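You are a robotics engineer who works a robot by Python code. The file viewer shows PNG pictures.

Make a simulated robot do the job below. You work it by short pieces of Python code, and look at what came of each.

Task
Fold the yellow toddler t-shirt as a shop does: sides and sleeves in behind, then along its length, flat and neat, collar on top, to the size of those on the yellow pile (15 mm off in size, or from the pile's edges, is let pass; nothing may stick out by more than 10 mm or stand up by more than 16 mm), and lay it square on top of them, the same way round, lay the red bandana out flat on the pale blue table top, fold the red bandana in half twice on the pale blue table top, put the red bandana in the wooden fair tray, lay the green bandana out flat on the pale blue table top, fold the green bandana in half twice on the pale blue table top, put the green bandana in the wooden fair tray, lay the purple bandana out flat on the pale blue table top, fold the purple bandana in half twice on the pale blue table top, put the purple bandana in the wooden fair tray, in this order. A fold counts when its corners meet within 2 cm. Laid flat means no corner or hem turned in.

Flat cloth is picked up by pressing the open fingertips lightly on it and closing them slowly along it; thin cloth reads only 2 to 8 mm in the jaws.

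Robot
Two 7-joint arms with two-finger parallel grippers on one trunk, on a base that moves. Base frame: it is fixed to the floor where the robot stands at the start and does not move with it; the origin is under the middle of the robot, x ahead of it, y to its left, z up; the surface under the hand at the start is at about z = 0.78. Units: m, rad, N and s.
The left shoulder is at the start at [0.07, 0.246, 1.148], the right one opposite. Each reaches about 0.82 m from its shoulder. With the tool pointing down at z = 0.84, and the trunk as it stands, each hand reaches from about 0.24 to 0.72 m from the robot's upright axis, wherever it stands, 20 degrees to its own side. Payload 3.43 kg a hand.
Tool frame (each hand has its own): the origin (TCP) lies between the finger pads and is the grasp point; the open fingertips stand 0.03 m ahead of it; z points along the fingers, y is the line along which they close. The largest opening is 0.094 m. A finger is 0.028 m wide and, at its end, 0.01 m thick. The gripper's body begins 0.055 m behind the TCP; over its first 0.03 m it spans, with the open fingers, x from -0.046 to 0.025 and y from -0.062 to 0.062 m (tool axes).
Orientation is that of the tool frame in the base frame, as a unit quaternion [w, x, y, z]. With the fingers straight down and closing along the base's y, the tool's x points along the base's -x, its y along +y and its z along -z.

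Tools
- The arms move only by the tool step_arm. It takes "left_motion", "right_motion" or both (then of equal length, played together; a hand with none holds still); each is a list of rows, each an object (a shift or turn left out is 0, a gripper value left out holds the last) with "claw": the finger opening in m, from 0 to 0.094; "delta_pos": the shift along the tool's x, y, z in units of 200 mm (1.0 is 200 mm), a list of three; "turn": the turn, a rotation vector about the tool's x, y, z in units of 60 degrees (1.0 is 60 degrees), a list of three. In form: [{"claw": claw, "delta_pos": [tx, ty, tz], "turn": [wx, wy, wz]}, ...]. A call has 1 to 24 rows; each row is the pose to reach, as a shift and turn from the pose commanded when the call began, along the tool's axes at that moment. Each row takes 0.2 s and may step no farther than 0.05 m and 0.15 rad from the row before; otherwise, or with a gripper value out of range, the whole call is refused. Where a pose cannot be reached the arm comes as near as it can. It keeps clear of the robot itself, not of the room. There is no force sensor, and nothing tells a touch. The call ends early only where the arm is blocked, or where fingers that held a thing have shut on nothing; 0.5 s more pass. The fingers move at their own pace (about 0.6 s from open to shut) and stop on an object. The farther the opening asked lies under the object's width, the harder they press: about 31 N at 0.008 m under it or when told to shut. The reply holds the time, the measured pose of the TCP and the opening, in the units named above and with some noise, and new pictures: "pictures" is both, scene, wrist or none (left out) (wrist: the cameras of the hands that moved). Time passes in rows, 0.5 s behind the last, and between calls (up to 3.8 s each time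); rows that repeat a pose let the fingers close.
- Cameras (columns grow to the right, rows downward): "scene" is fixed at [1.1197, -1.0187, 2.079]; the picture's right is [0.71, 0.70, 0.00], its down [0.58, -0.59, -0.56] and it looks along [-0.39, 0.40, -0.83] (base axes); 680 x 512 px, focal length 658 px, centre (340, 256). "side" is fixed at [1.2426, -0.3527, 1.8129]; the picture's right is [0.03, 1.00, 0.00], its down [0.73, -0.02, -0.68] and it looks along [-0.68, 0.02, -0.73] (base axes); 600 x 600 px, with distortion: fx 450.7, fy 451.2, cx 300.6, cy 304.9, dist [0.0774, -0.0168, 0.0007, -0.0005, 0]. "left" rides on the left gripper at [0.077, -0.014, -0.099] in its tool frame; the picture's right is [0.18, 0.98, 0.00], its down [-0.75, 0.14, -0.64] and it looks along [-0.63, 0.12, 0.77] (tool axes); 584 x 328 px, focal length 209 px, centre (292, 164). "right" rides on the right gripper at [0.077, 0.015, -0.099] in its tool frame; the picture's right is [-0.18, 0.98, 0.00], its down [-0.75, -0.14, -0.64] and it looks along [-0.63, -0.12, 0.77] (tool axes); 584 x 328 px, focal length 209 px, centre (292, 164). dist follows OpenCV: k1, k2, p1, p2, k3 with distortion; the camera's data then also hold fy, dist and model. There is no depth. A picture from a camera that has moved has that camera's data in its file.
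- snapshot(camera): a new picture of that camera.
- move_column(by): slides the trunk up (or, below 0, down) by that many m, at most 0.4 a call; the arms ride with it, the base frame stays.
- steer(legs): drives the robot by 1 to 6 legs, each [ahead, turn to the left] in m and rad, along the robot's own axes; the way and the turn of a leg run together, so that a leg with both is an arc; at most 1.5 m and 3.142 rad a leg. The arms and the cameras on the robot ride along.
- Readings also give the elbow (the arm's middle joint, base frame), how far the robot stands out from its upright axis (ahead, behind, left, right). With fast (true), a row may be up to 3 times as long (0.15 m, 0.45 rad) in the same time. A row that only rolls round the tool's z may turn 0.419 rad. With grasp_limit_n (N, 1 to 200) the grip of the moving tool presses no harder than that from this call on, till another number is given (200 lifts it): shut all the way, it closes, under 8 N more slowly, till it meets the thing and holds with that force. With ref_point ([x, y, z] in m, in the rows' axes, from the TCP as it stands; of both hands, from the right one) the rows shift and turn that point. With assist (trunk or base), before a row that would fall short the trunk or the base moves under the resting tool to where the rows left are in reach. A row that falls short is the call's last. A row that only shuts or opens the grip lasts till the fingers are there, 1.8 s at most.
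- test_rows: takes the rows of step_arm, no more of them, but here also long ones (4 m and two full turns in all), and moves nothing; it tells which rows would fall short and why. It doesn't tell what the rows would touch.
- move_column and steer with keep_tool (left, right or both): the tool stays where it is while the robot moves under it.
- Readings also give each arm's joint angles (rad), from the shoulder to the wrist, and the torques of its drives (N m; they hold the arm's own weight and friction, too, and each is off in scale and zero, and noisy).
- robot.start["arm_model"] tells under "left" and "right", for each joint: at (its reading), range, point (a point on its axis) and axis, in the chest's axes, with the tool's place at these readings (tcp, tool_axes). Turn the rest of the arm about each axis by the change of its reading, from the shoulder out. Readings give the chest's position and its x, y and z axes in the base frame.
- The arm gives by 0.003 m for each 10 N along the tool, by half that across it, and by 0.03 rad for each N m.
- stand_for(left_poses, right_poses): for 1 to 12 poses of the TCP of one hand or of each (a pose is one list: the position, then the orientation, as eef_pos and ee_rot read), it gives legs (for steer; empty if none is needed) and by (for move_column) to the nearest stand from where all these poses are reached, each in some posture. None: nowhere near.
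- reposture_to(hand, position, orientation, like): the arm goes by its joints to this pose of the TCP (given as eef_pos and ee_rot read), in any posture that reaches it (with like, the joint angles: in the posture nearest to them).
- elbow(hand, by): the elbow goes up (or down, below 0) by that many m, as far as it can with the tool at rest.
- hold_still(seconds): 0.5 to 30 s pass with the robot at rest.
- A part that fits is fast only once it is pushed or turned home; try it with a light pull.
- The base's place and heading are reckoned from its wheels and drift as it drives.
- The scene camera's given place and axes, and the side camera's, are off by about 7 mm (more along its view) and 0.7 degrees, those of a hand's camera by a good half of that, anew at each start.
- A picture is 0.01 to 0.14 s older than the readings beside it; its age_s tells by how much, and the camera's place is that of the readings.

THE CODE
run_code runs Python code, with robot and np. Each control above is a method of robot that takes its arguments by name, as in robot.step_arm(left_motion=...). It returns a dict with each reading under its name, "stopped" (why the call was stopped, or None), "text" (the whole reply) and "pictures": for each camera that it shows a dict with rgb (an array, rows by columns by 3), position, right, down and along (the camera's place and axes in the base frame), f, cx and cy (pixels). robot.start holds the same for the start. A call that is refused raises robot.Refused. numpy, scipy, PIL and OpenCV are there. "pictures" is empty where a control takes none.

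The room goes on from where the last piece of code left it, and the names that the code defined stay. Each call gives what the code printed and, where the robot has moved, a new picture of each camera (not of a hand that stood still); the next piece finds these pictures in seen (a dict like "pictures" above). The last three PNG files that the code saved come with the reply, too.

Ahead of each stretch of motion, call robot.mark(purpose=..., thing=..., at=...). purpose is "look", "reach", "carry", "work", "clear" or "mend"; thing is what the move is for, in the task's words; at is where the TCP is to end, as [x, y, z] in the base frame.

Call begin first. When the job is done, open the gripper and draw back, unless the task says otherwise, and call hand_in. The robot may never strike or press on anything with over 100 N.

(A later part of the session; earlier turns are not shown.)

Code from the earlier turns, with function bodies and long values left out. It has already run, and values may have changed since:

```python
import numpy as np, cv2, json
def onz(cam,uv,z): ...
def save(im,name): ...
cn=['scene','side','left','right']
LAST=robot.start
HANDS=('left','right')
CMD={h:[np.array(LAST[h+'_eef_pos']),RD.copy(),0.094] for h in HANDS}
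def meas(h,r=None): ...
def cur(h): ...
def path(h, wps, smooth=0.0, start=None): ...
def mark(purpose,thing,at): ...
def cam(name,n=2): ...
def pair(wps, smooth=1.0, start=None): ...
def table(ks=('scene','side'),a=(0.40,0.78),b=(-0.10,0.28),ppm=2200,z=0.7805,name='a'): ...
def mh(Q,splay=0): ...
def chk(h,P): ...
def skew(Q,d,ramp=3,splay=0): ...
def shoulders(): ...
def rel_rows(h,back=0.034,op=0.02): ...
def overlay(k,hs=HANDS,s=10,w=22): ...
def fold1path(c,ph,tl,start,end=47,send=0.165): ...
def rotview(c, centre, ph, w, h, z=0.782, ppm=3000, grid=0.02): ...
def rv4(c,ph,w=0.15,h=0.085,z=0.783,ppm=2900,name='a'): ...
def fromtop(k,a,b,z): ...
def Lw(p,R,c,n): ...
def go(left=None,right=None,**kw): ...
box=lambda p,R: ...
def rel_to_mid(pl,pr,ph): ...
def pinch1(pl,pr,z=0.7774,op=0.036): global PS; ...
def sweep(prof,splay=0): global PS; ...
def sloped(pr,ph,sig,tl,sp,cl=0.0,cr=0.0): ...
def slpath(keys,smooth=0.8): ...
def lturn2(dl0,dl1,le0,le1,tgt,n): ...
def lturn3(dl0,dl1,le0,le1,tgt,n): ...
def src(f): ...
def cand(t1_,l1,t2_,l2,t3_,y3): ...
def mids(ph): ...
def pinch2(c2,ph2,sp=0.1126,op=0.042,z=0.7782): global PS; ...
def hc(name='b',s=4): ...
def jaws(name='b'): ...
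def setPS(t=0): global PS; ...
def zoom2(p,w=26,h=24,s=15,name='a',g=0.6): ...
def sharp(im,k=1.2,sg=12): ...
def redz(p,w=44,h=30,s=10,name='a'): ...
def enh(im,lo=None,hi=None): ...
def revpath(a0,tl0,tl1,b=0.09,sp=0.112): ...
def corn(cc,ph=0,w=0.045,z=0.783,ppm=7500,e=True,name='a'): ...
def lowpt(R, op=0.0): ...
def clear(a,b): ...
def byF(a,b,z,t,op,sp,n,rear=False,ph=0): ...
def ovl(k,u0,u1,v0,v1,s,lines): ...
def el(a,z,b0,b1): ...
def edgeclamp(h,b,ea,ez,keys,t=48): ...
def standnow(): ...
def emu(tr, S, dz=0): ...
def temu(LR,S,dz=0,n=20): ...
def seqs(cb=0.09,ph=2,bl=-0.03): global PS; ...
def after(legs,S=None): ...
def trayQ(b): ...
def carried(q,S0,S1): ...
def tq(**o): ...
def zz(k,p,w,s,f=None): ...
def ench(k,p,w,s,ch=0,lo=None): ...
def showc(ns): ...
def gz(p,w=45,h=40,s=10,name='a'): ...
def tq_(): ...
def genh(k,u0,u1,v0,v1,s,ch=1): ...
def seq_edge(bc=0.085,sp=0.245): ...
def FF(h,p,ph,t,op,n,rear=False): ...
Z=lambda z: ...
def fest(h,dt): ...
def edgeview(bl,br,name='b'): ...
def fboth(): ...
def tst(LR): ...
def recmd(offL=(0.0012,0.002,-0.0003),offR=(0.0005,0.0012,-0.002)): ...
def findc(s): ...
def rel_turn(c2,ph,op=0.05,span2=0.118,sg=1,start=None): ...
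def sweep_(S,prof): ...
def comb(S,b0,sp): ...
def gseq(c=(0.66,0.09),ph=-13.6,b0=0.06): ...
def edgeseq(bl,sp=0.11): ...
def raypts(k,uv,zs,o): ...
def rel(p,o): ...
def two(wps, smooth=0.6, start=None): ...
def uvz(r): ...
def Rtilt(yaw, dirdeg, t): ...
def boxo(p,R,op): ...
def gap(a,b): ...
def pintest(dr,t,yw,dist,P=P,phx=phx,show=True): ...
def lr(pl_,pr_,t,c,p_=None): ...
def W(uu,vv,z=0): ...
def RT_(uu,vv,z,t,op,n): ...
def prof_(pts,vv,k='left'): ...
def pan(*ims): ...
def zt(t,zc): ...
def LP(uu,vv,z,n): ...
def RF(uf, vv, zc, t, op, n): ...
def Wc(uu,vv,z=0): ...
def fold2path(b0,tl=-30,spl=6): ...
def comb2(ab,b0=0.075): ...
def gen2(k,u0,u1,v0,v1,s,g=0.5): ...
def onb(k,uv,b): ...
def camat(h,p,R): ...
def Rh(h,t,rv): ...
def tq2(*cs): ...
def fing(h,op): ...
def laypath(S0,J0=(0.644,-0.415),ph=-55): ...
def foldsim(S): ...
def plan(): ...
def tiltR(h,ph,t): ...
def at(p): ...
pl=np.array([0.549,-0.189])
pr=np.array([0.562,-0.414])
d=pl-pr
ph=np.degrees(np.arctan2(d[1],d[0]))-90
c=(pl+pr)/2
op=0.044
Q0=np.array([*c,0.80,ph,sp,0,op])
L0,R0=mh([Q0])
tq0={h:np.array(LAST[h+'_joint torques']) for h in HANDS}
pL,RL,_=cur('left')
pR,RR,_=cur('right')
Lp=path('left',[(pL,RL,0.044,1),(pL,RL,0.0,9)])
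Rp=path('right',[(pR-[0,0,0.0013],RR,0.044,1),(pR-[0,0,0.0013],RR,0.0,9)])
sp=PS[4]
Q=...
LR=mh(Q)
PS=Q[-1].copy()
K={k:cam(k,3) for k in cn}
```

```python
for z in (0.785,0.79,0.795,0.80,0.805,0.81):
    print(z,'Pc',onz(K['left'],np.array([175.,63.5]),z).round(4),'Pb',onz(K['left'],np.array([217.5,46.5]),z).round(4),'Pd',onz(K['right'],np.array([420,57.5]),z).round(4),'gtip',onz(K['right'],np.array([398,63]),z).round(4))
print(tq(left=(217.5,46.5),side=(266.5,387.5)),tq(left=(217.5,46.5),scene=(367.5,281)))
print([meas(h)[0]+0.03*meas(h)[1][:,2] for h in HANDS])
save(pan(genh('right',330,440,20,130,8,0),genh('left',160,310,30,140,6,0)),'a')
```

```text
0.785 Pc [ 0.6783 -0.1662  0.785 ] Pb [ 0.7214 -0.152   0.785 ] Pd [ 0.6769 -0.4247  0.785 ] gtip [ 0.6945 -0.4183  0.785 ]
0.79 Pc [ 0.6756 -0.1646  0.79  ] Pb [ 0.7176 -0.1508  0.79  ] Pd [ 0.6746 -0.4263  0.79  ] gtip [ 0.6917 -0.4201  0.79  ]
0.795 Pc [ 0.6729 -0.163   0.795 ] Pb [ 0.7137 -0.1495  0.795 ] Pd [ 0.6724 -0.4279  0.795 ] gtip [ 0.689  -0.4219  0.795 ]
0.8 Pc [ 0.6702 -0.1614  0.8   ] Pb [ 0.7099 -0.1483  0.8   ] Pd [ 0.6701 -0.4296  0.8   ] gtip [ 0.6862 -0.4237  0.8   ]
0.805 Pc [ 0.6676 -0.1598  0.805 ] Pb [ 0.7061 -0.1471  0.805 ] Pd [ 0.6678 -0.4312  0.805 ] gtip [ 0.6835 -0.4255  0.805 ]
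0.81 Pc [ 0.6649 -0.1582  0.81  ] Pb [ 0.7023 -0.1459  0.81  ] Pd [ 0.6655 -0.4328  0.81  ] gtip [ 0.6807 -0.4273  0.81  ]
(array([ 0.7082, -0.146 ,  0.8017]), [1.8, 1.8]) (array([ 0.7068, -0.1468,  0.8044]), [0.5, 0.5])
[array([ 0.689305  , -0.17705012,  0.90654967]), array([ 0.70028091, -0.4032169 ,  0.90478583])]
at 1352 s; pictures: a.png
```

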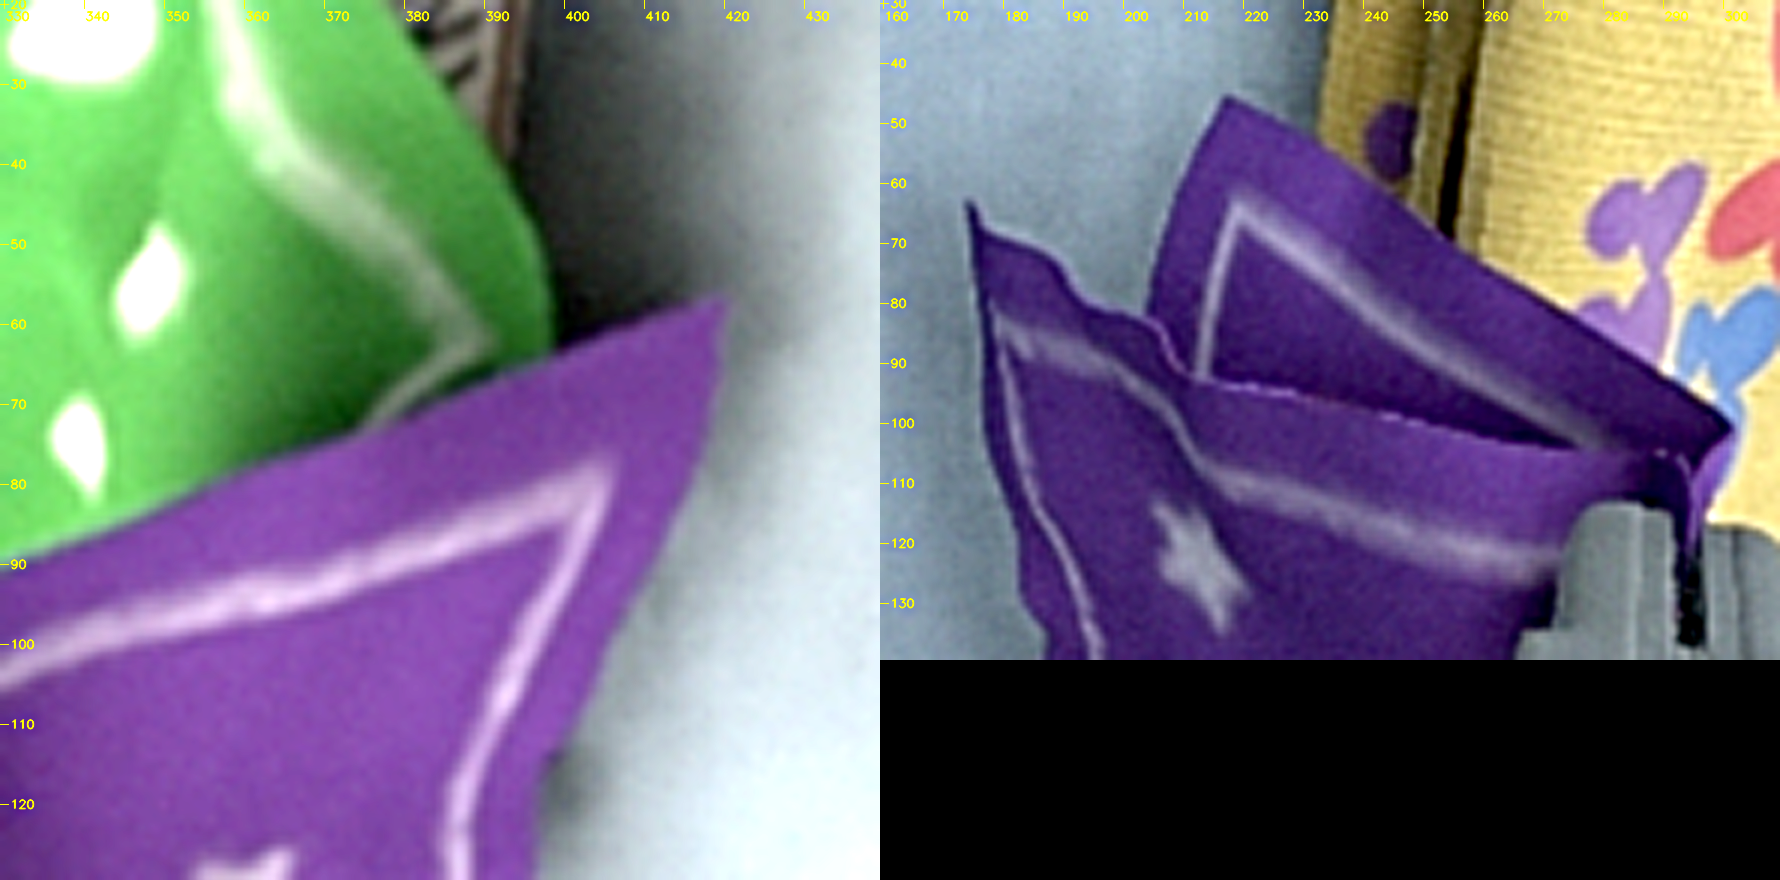

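```python
sp=PS[4]
Q=pair([((0.7045,-0.283,0.901),5.5,sp,52,0,3),((0.7045,-0.282,0.893),5.5,sp,52,0,2)],0.5)
LR=mh(Q);go(*LR);PS=Q[-1].copy()
K={k:cam(k,3) for k in cn}
save(pan(genh('right',330,450,20,140,7,0),genh('left',150,310,20,140,6,0)),'a')
gz(np.array([0.70,-0.32,0.83]),w=75,h=60,s=6,name='c')
```

```text
left at [ 0.67   -0.1709  0.9124] off mm [-0.2  1.2  0.9] rot [ 0.003 -0.01   0.005] grip 0.002 q [ 2.2  -0.07  0.7   1.93 -1.37 -1.53  1.44]
right at [ 0.6921 -0.3967  0.9115] off mm [ 0.3 -0.3  0. ] rot [-0.004 -0.002 -0.001] grip 0.002 q [ 1.11  0.73  1.84  1.68 -2.03 -0.81 -0.95]
at 1355 s; pictures: scene, right, left, side, a.png, c.png
```

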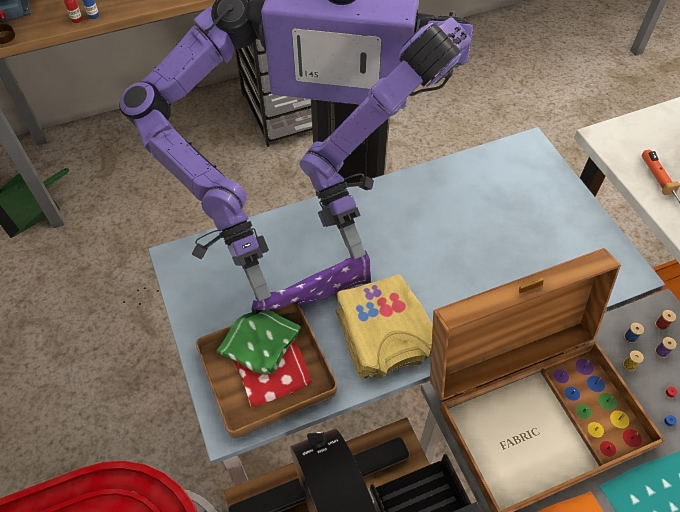

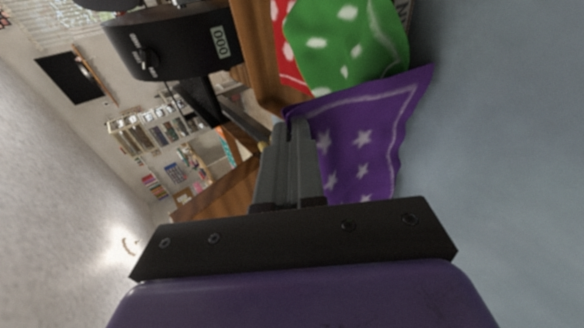

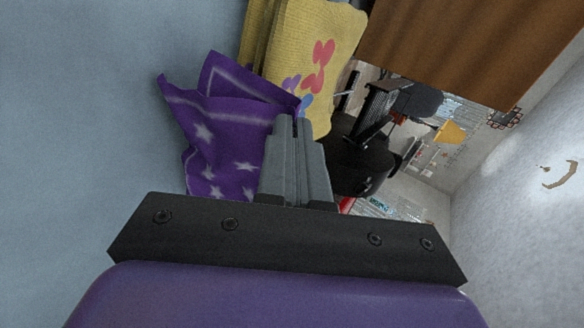

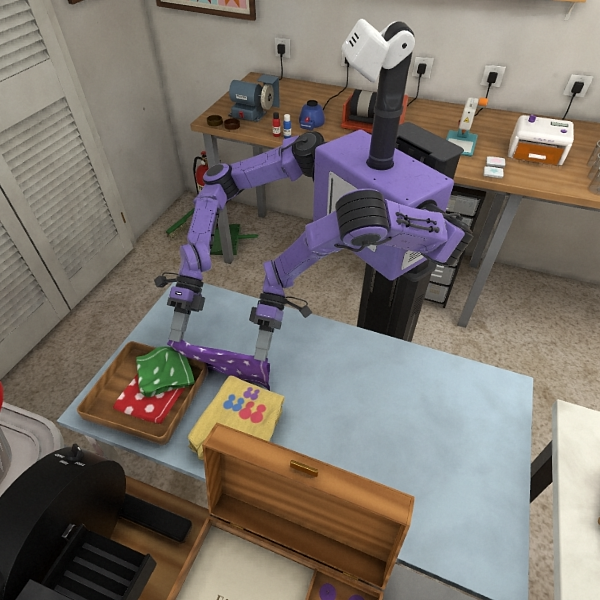

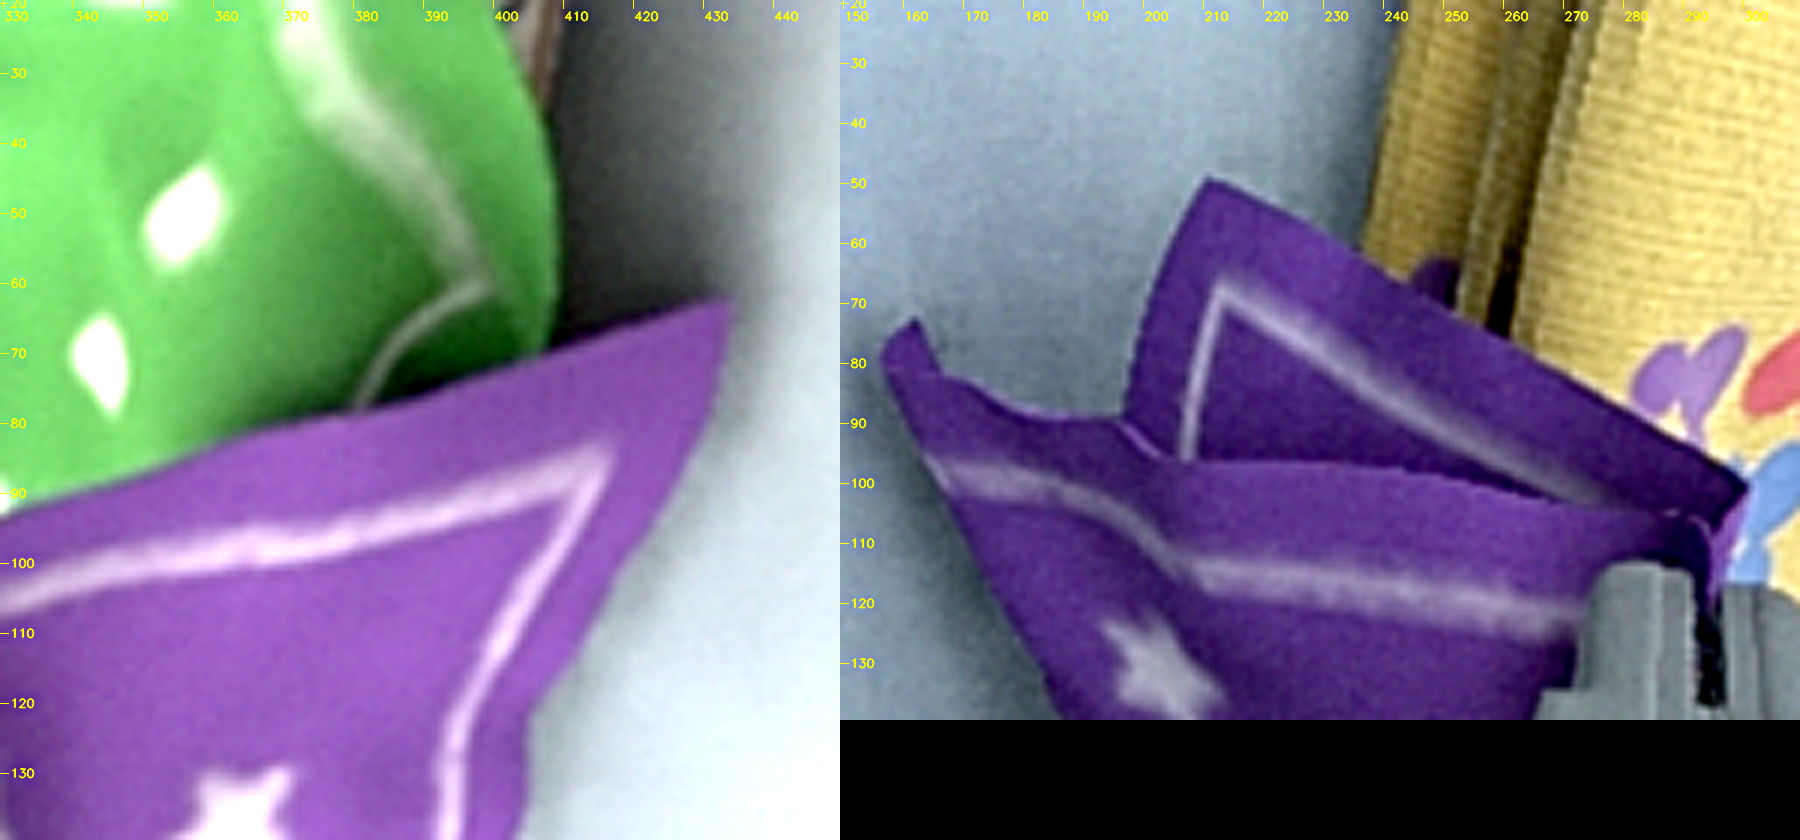

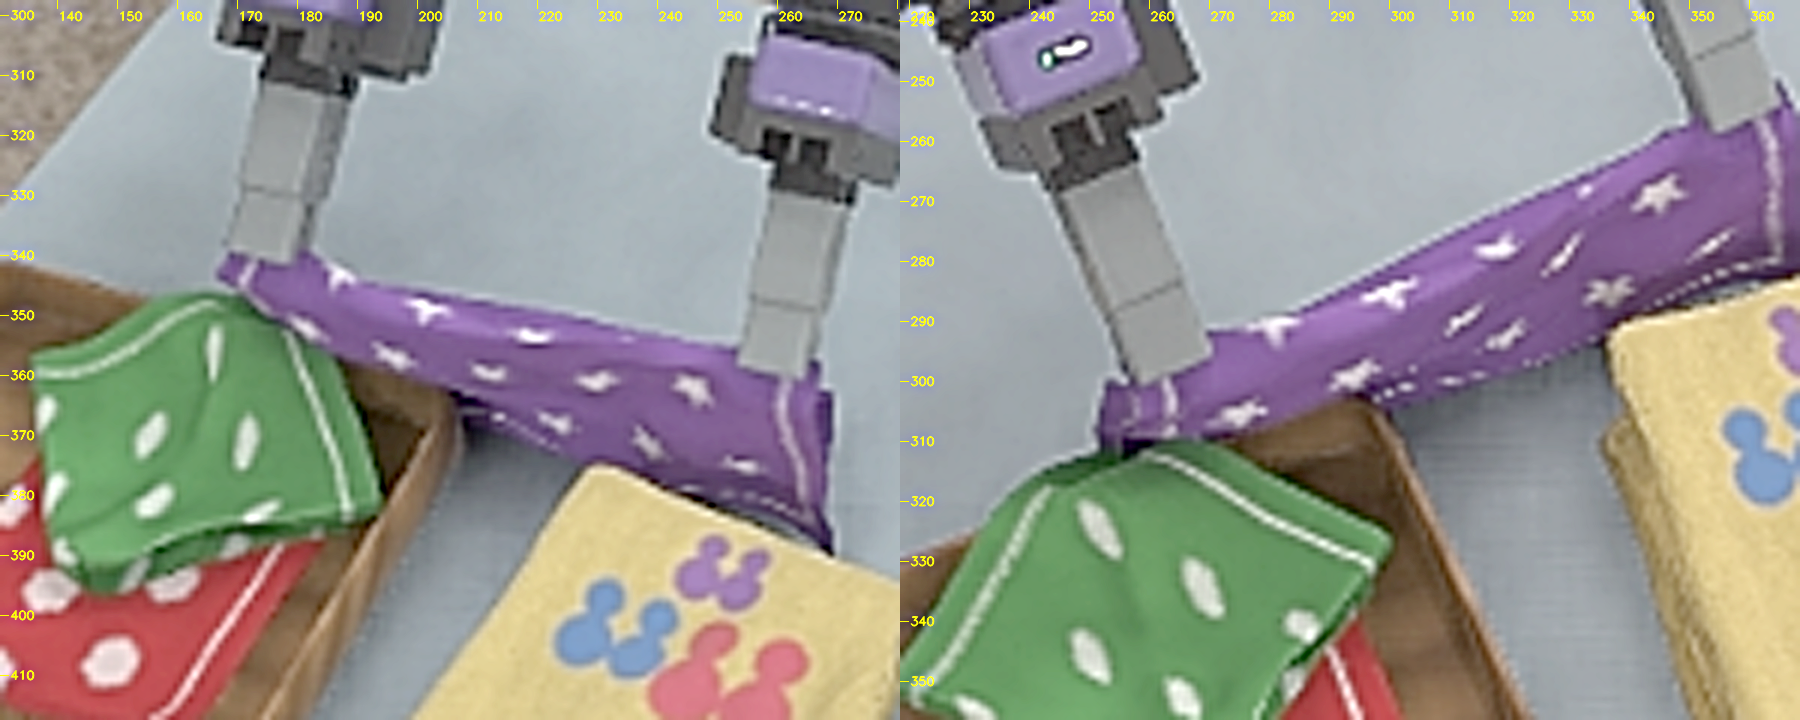

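```python
for z in (0.781,0.786,0.79,0.795):
    print(z,'Pc',onz(K['left'],np.array([162.,73]),z).round(4),onz(K['left'],np.array([156.,79]),z).round(4),onz(K['left'],np.array([182.,155]),z).round(4),'Pb',onz(K['left'],np.array([211,49.5]),z).round(4),'Pd',onz(K['right'],np.array([434,62.5]),z).round(4),onz(K['right'],np.array([399,150]),z).round(4))
save(pan(genh('right',280,460,40,210,5,0),genh('left',140,310,40,210,5,0)),'a')
```

```text
0.781 Pc [ 0.6677 -0.1627  0.781 ] [ 0.6626 -0.1672  0.781 ] [ 0.6804 -0.2477  0.781 ] Pb [ 0.7127 -0.1427  0.781 ] Pd [ 0.6797 -0.4183  0.781 ] [ 0.6856 -0.33    0.781 ]
0.786 Pc [ 0.6652 -0.1611  0.786 ] [ 0.6603 -0.1655  0.786 ] [ 0.6775 -0.2437  0.786 ] Pb [ 0.7089 -0.1416  0.786 ] Pd [ 0.6778 -0.4201  0.786 ] [ 0.6835 -0.3343  0.786 ]
0.79 Pc [ 0.6632 -0.1597  0.79  ] [ 0.6584 -0.164   0.79  ] [ 0.6752 -0.2405  0.79  ] Pb [ 0.7059 -0.1407  0.79  ] Pd [ 0.6763 -0.4215  0.79  ] [ 0.6819 -0.3377  0.79  ]
0.795 Pc [ 0.6607 -0.1581  0.795 ] [ 0.656  -0.1623  0.795 ] [ 0.6724 -0.2365  0.795 ] Pb [ 0.7022 -0.1396  0.795 ] Pd [ 0.6744 -0.4233  0.795 ] [ 0.6798 -0.3419  0.795 ]
at 1355 s; pictures: a.png
```

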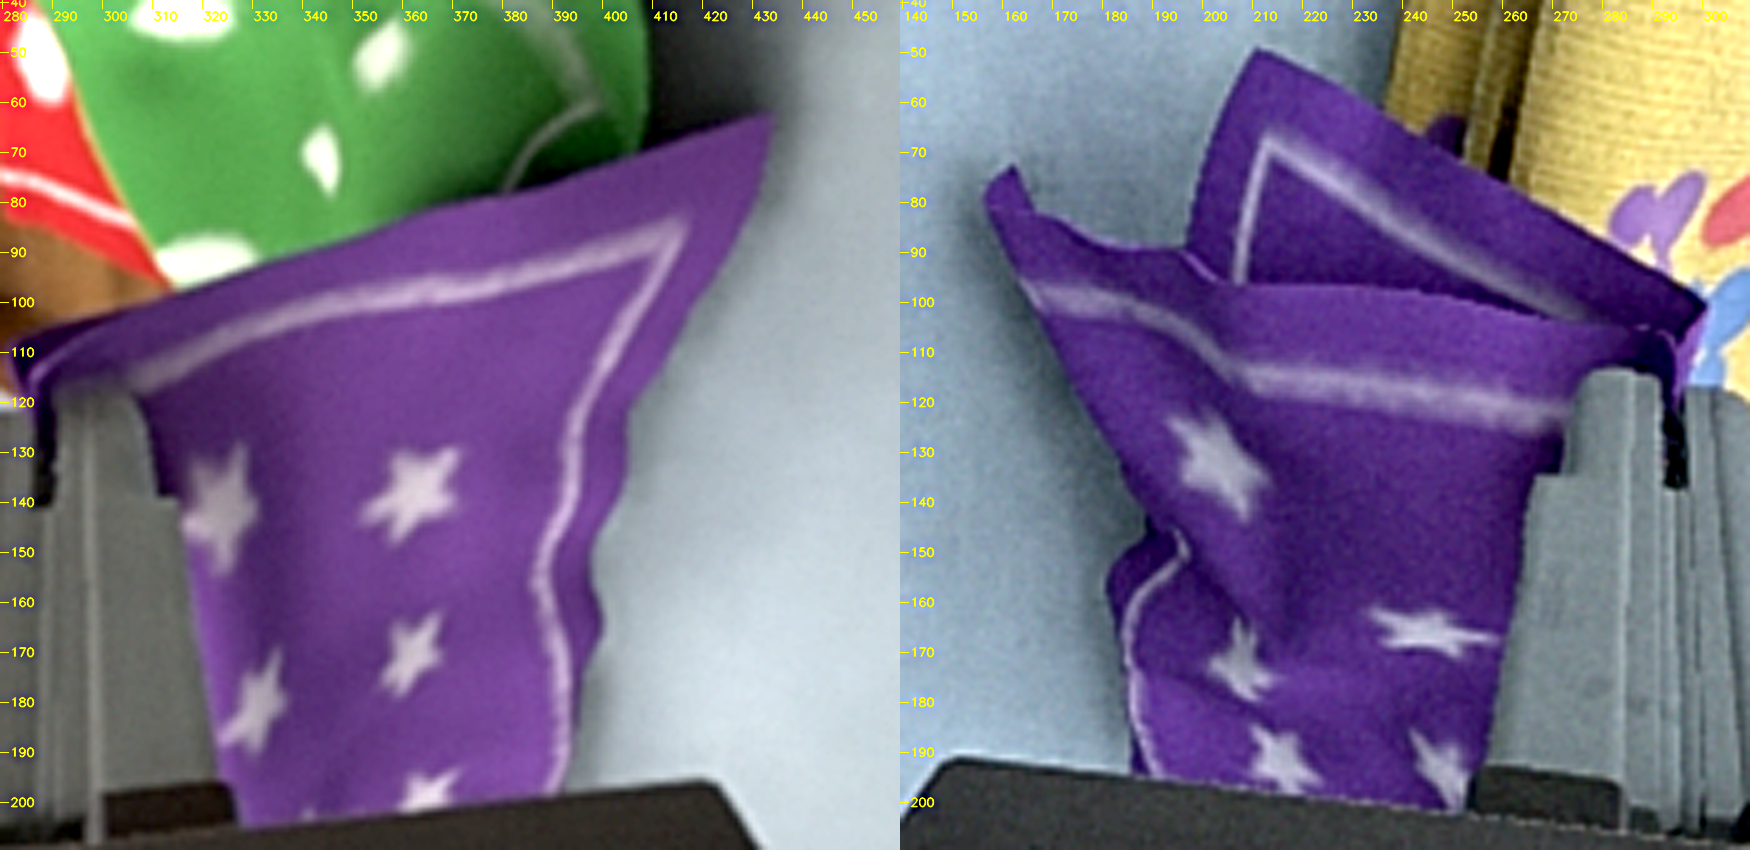

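```python
sp=PS[4];b0=-0.283
Q=pair([((0.672,b0,0.8935),4.6,sp,52,0,2),((0.645,b0,0.887),4.2,sp,52,0,2),((0.618,b0,0.870),3.8,sp,51,0,2),((0.594,b0,0.846),3.5,sp,50,0,2),((0.576,b0,0.82),3.3,sp,48.5,0,2),((0.567,b0,0.805),3.3,sp,47.5,0,1),((0.562,b0,0.795),3.3,sp,47,0,2)],0.4)
LR=mh(Q);mark('work','purple bandana (first fold)',LR[1][-1][0]);go(*LR);PS=Q[-1].copy()
K={k:cam(k,3) for k in cn}
save(np.vstack([cv2.resize(K[k]['rgb'],None,fx=2,fy=2,interpolation=cv2.INTER_CUBIC) for k in('left','right')]),'a')
table(ks=('scene','side'),a=(0.50,0.74),b=(-0.46,-0.12),ppm=2500,name='b')
```

```text
left at [ 0.5337 -0.172   0.8167] off mm [ 0.1 -0.2  1.2] rot [ 0.001 -0.011  0.007] grip 0.002 q [ 1.84 -0.23  0.83  1.92 -1.35 -1.82  1.83]
right at [ 0.547  -0.3962  0.8149] off mm [ 0.4  0.6 -0.6] rot [-0.002 -0.004  0.001] grip 0.002 q [ 0.82  1.09  1.81  2.04 -2.38 -0.7  -0.73]
at 1358 s; pictures: scene, right, left, side, a.png, b.png
```

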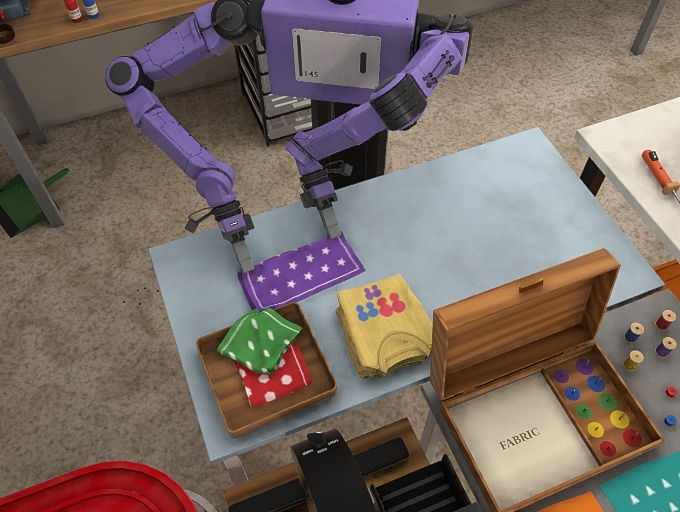

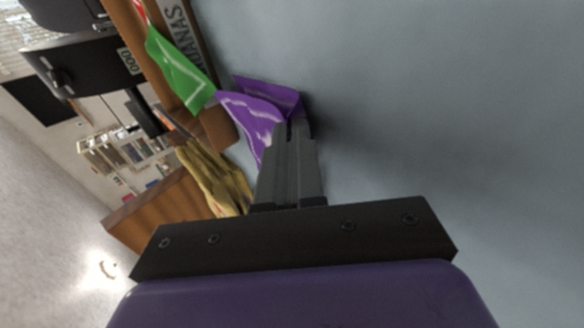

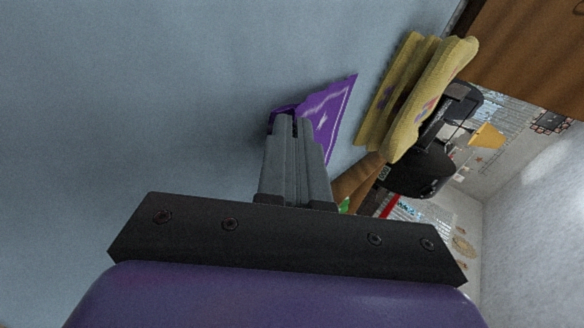

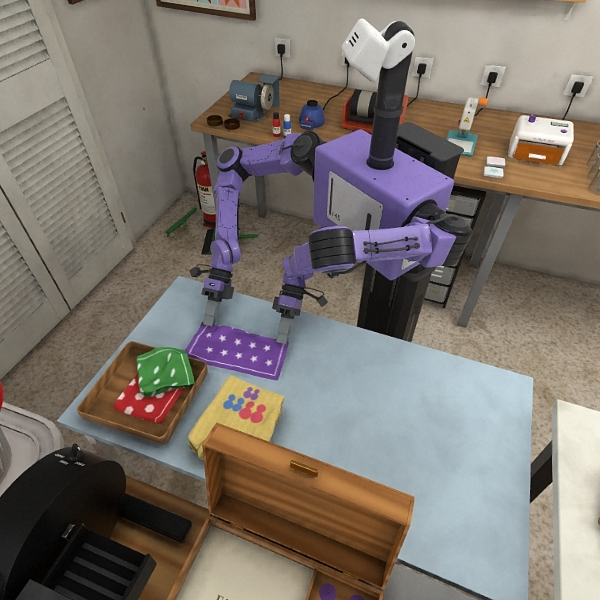

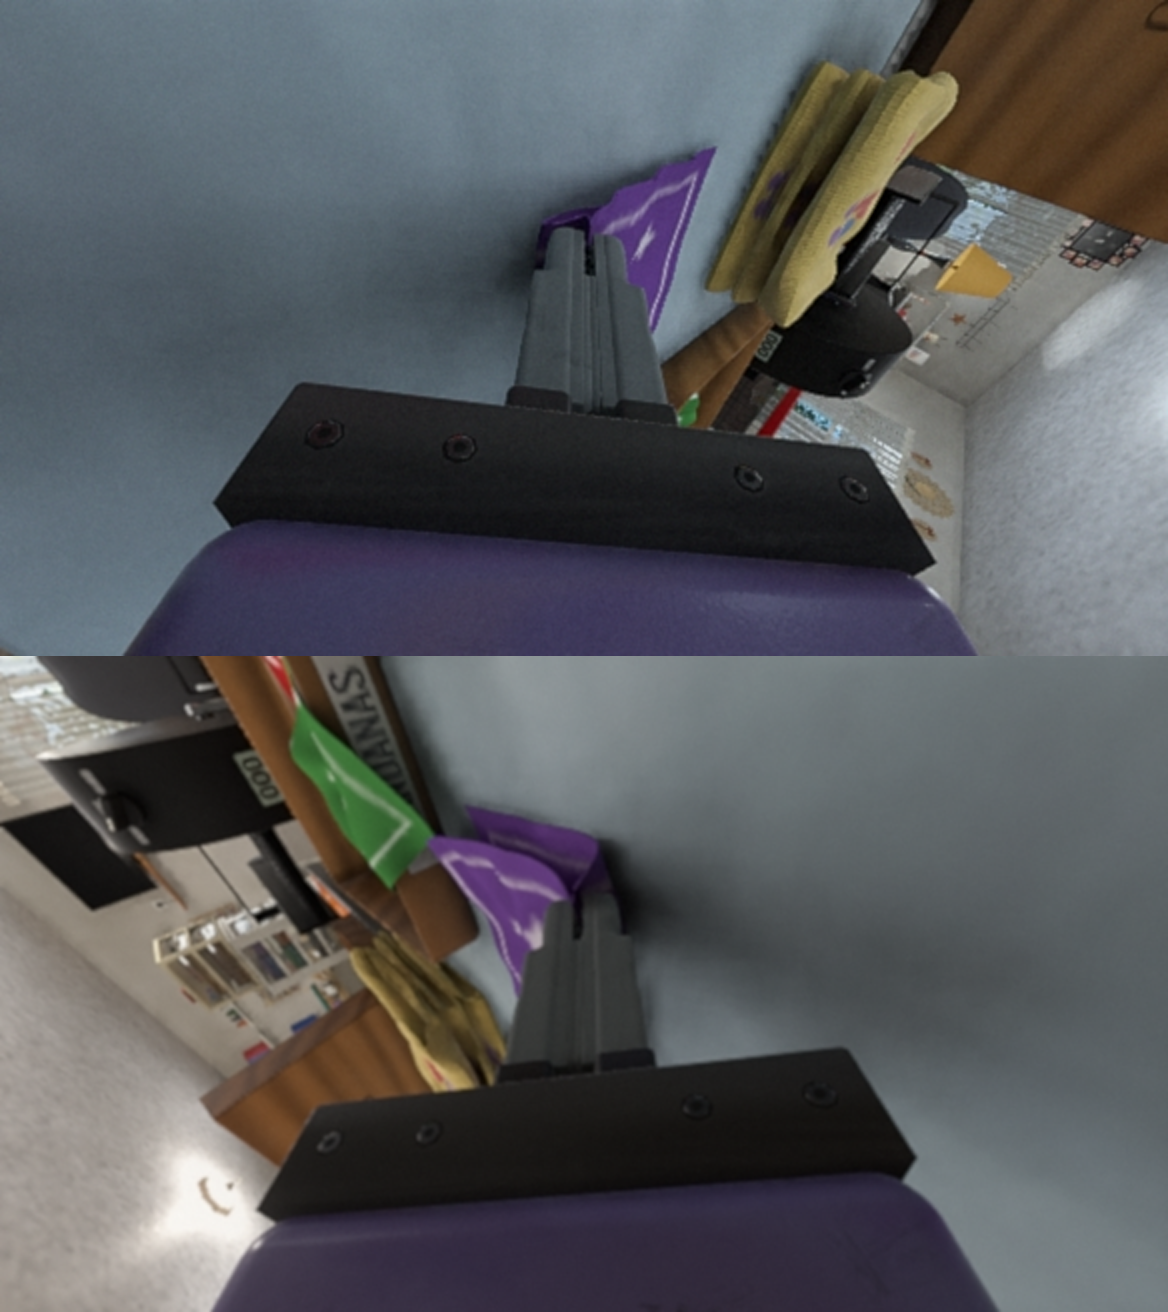

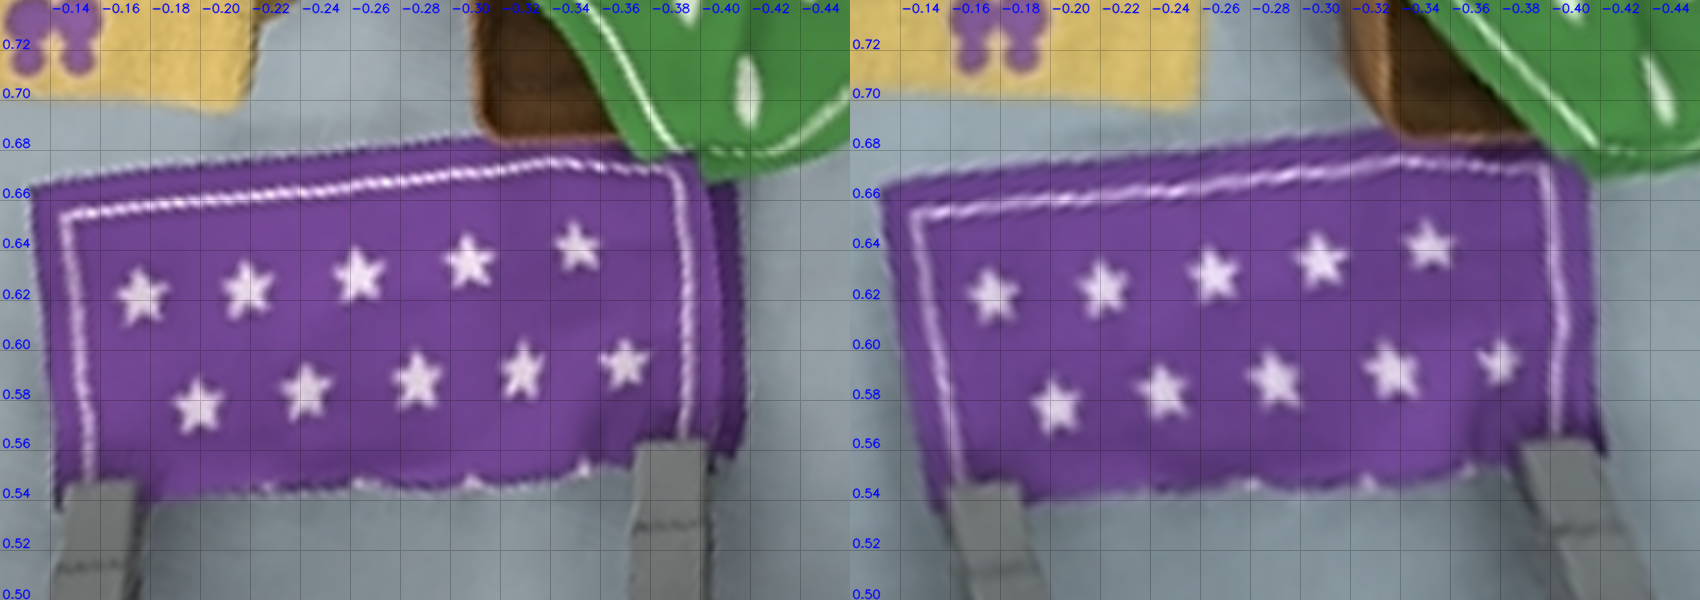

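```python
save(pan(genh('right',190,330,55,160,7,0),genh('left',260,380,55,160,7,0)),'a')
gz(np.array([0.66,-0.41,0.79]),w=30,h=30,s=14,name='c')
print(onz(K['right'],np.array([233.5,75.]),0.781),onz(K['left'],np.array([358,73.5]),0.782))
```

```text
[ 0.6572647  -0.41908195  0.781     ] [ 0.66481601 -0.13567382  0.782     ]
at 1358 s; pictures: a.png, c.png
```

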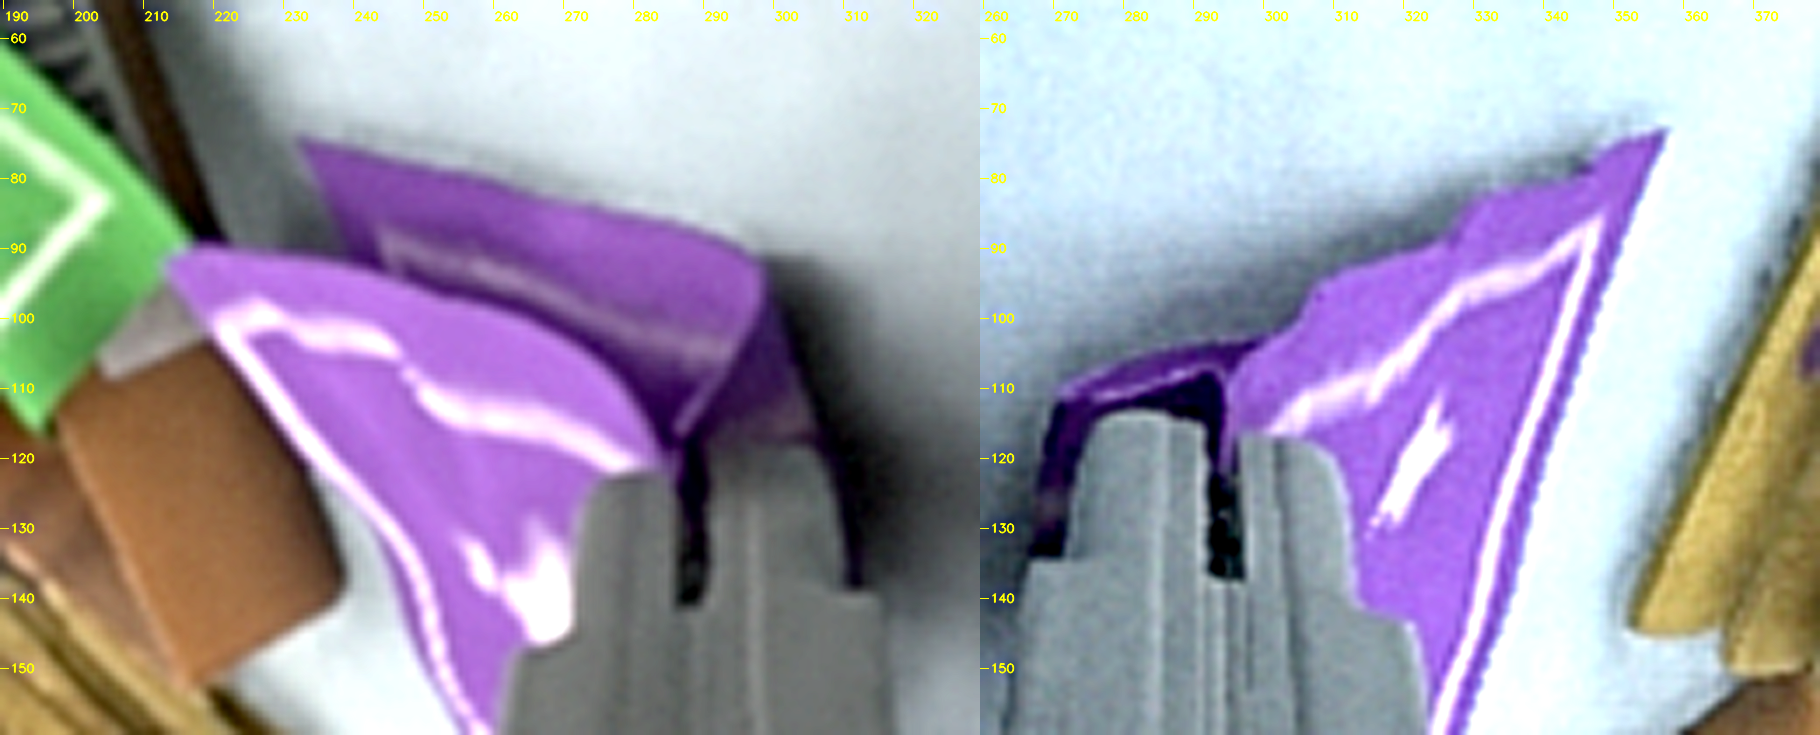

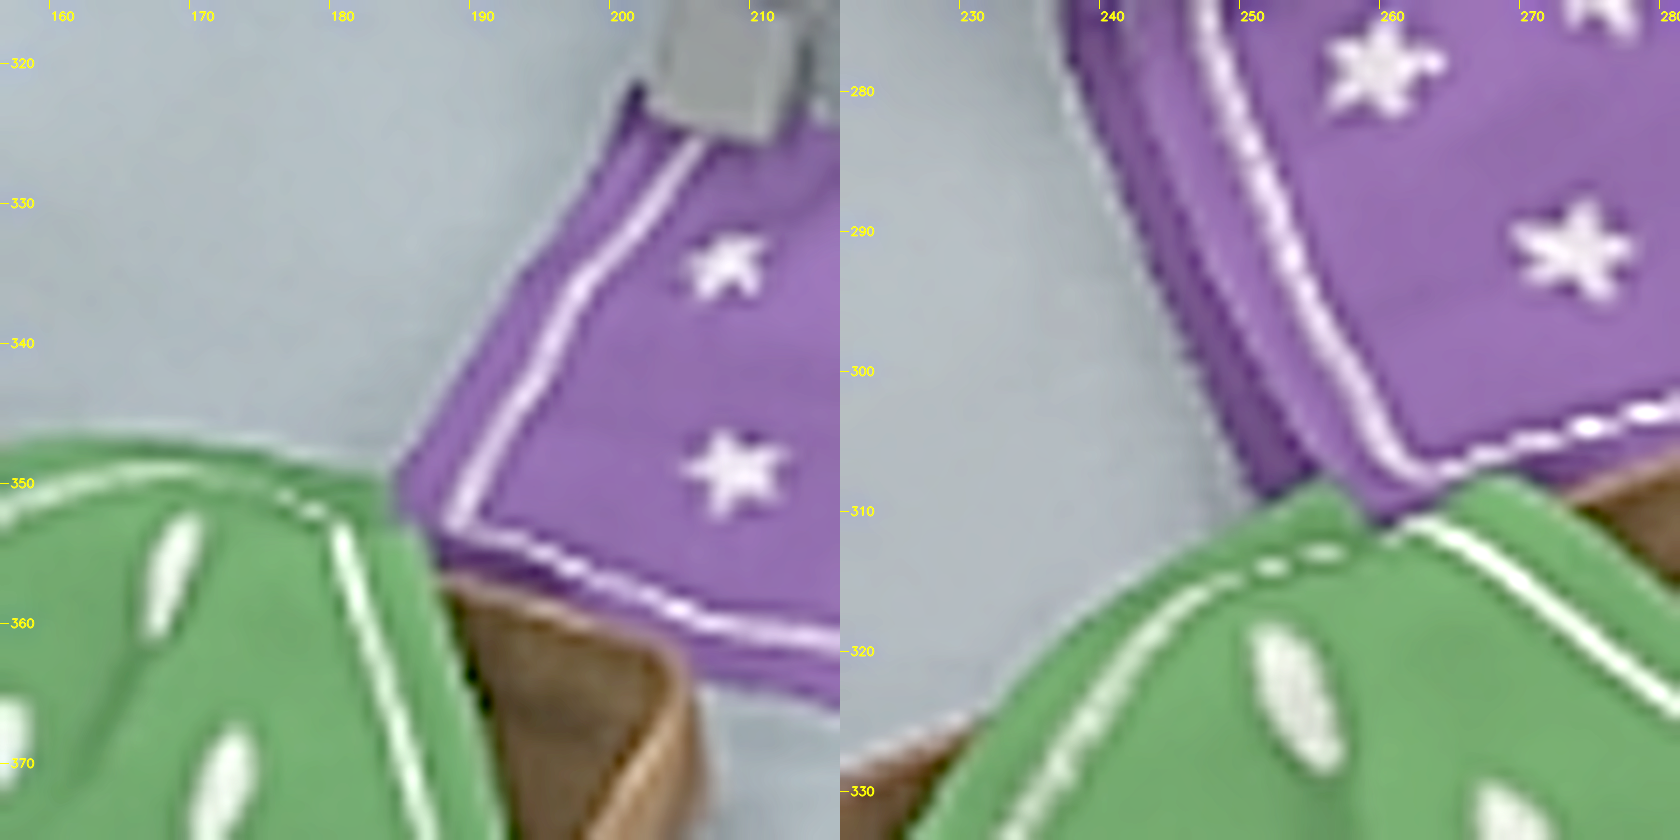

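```python
print(src(findc));print(src(showc));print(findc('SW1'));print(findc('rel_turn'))
```

```text
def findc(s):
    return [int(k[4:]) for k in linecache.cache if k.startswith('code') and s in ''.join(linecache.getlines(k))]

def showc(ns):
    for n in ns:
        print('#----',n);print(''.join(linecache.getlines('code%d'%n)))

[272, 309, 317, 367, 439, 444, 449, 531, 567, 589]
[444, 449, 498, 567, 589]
at 1358 s; pictures: none, as the robot has not moved
```

```python
print(tq(scene=(262.5,307.5),side=(189.5,353.3),right=(220.5,100.5)))
print(tq(scene=(260,311.3),right=(213.5,93)),tq(scene=(256.5,308.2),right=(218,89.5)))
for uv in [(232.5,74.5),(297,92),(275,84.5)]: print(onz(K['right'],np.array(uv),0.7812).round(4))
print(onz(K['scene'],np.array([251.7,309.2]),0.7812).round(4),onz(K['scene'],np.array([236,278]),0.7812).round(4))
print(K['right']['position'])
```

```text
(array([ 0.679 , -0.3919,  0.7935]), [1.8, 1.2, 1.8])
(array([ 0.686 , -0.4001,  0.7954]), [0.9, 0.9]) (array([ 0.6746, -0.4052,  0.7937]), [1.2, 1.2])
[ 0.6586 -0.4194  0.7812]
[ 0.571  -0.4214  0.7812]
[ 0.5944 -0.422   0.7812]
[ 0.6652 -0.414   0.7812] [ 0.571  -0.4229  0.7812]
[ 0.46768191 -0.47830813  0.87106904]
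at 1358 s; pictures: none, as the robot has not moved
```

```python
sp=PS[4]
Q=pair([((0.578,-0.283,0.83),3.3,sp,48,0,2),((0.605,-0.282,0.872),3.5,sp,50,0,2),((0.64,-0.281,0.903),4,sp,52,0,2),((0.68,-0.279,0.908),5,sp,52,0,2),((0.711,-0.278,0.903),5.6,sp,52,0,3),((0.711,-0.278,0.8935),5.6,sp,52,0,3)],0.6)
LR=mh(Q);mark('mend','purple bandana (first fold)',LR[1][-1][0]);go(*LR);PS=Q[-1].copy()
K={k:cam(k,3) for k in cn}
save(pan(genh('right',280,470,30,210,5,0),genh('left',130,310,30,210,5,0)),'a')
```

```text
left at [ 0.6761 -0.1671  0.9138] off mm [-0.4  1.1  1.8] rot [-0.    -0.008  0.003] grip 0.002 q [ 2.03  0.14  0.84  1.94 -1.45 -1.8   1.47]
right at [ 0.6987 -0.392   0.9118] off mm [ 0.2  0.5 -0.2] rot [-0.     0.001 -0.008] grip 0.002 q [ 1.11  0.7   1.85  1.66 -2.03 -0.83 -0.94]
at 1362 s; pictures: scene, right, left, side, a.png
```

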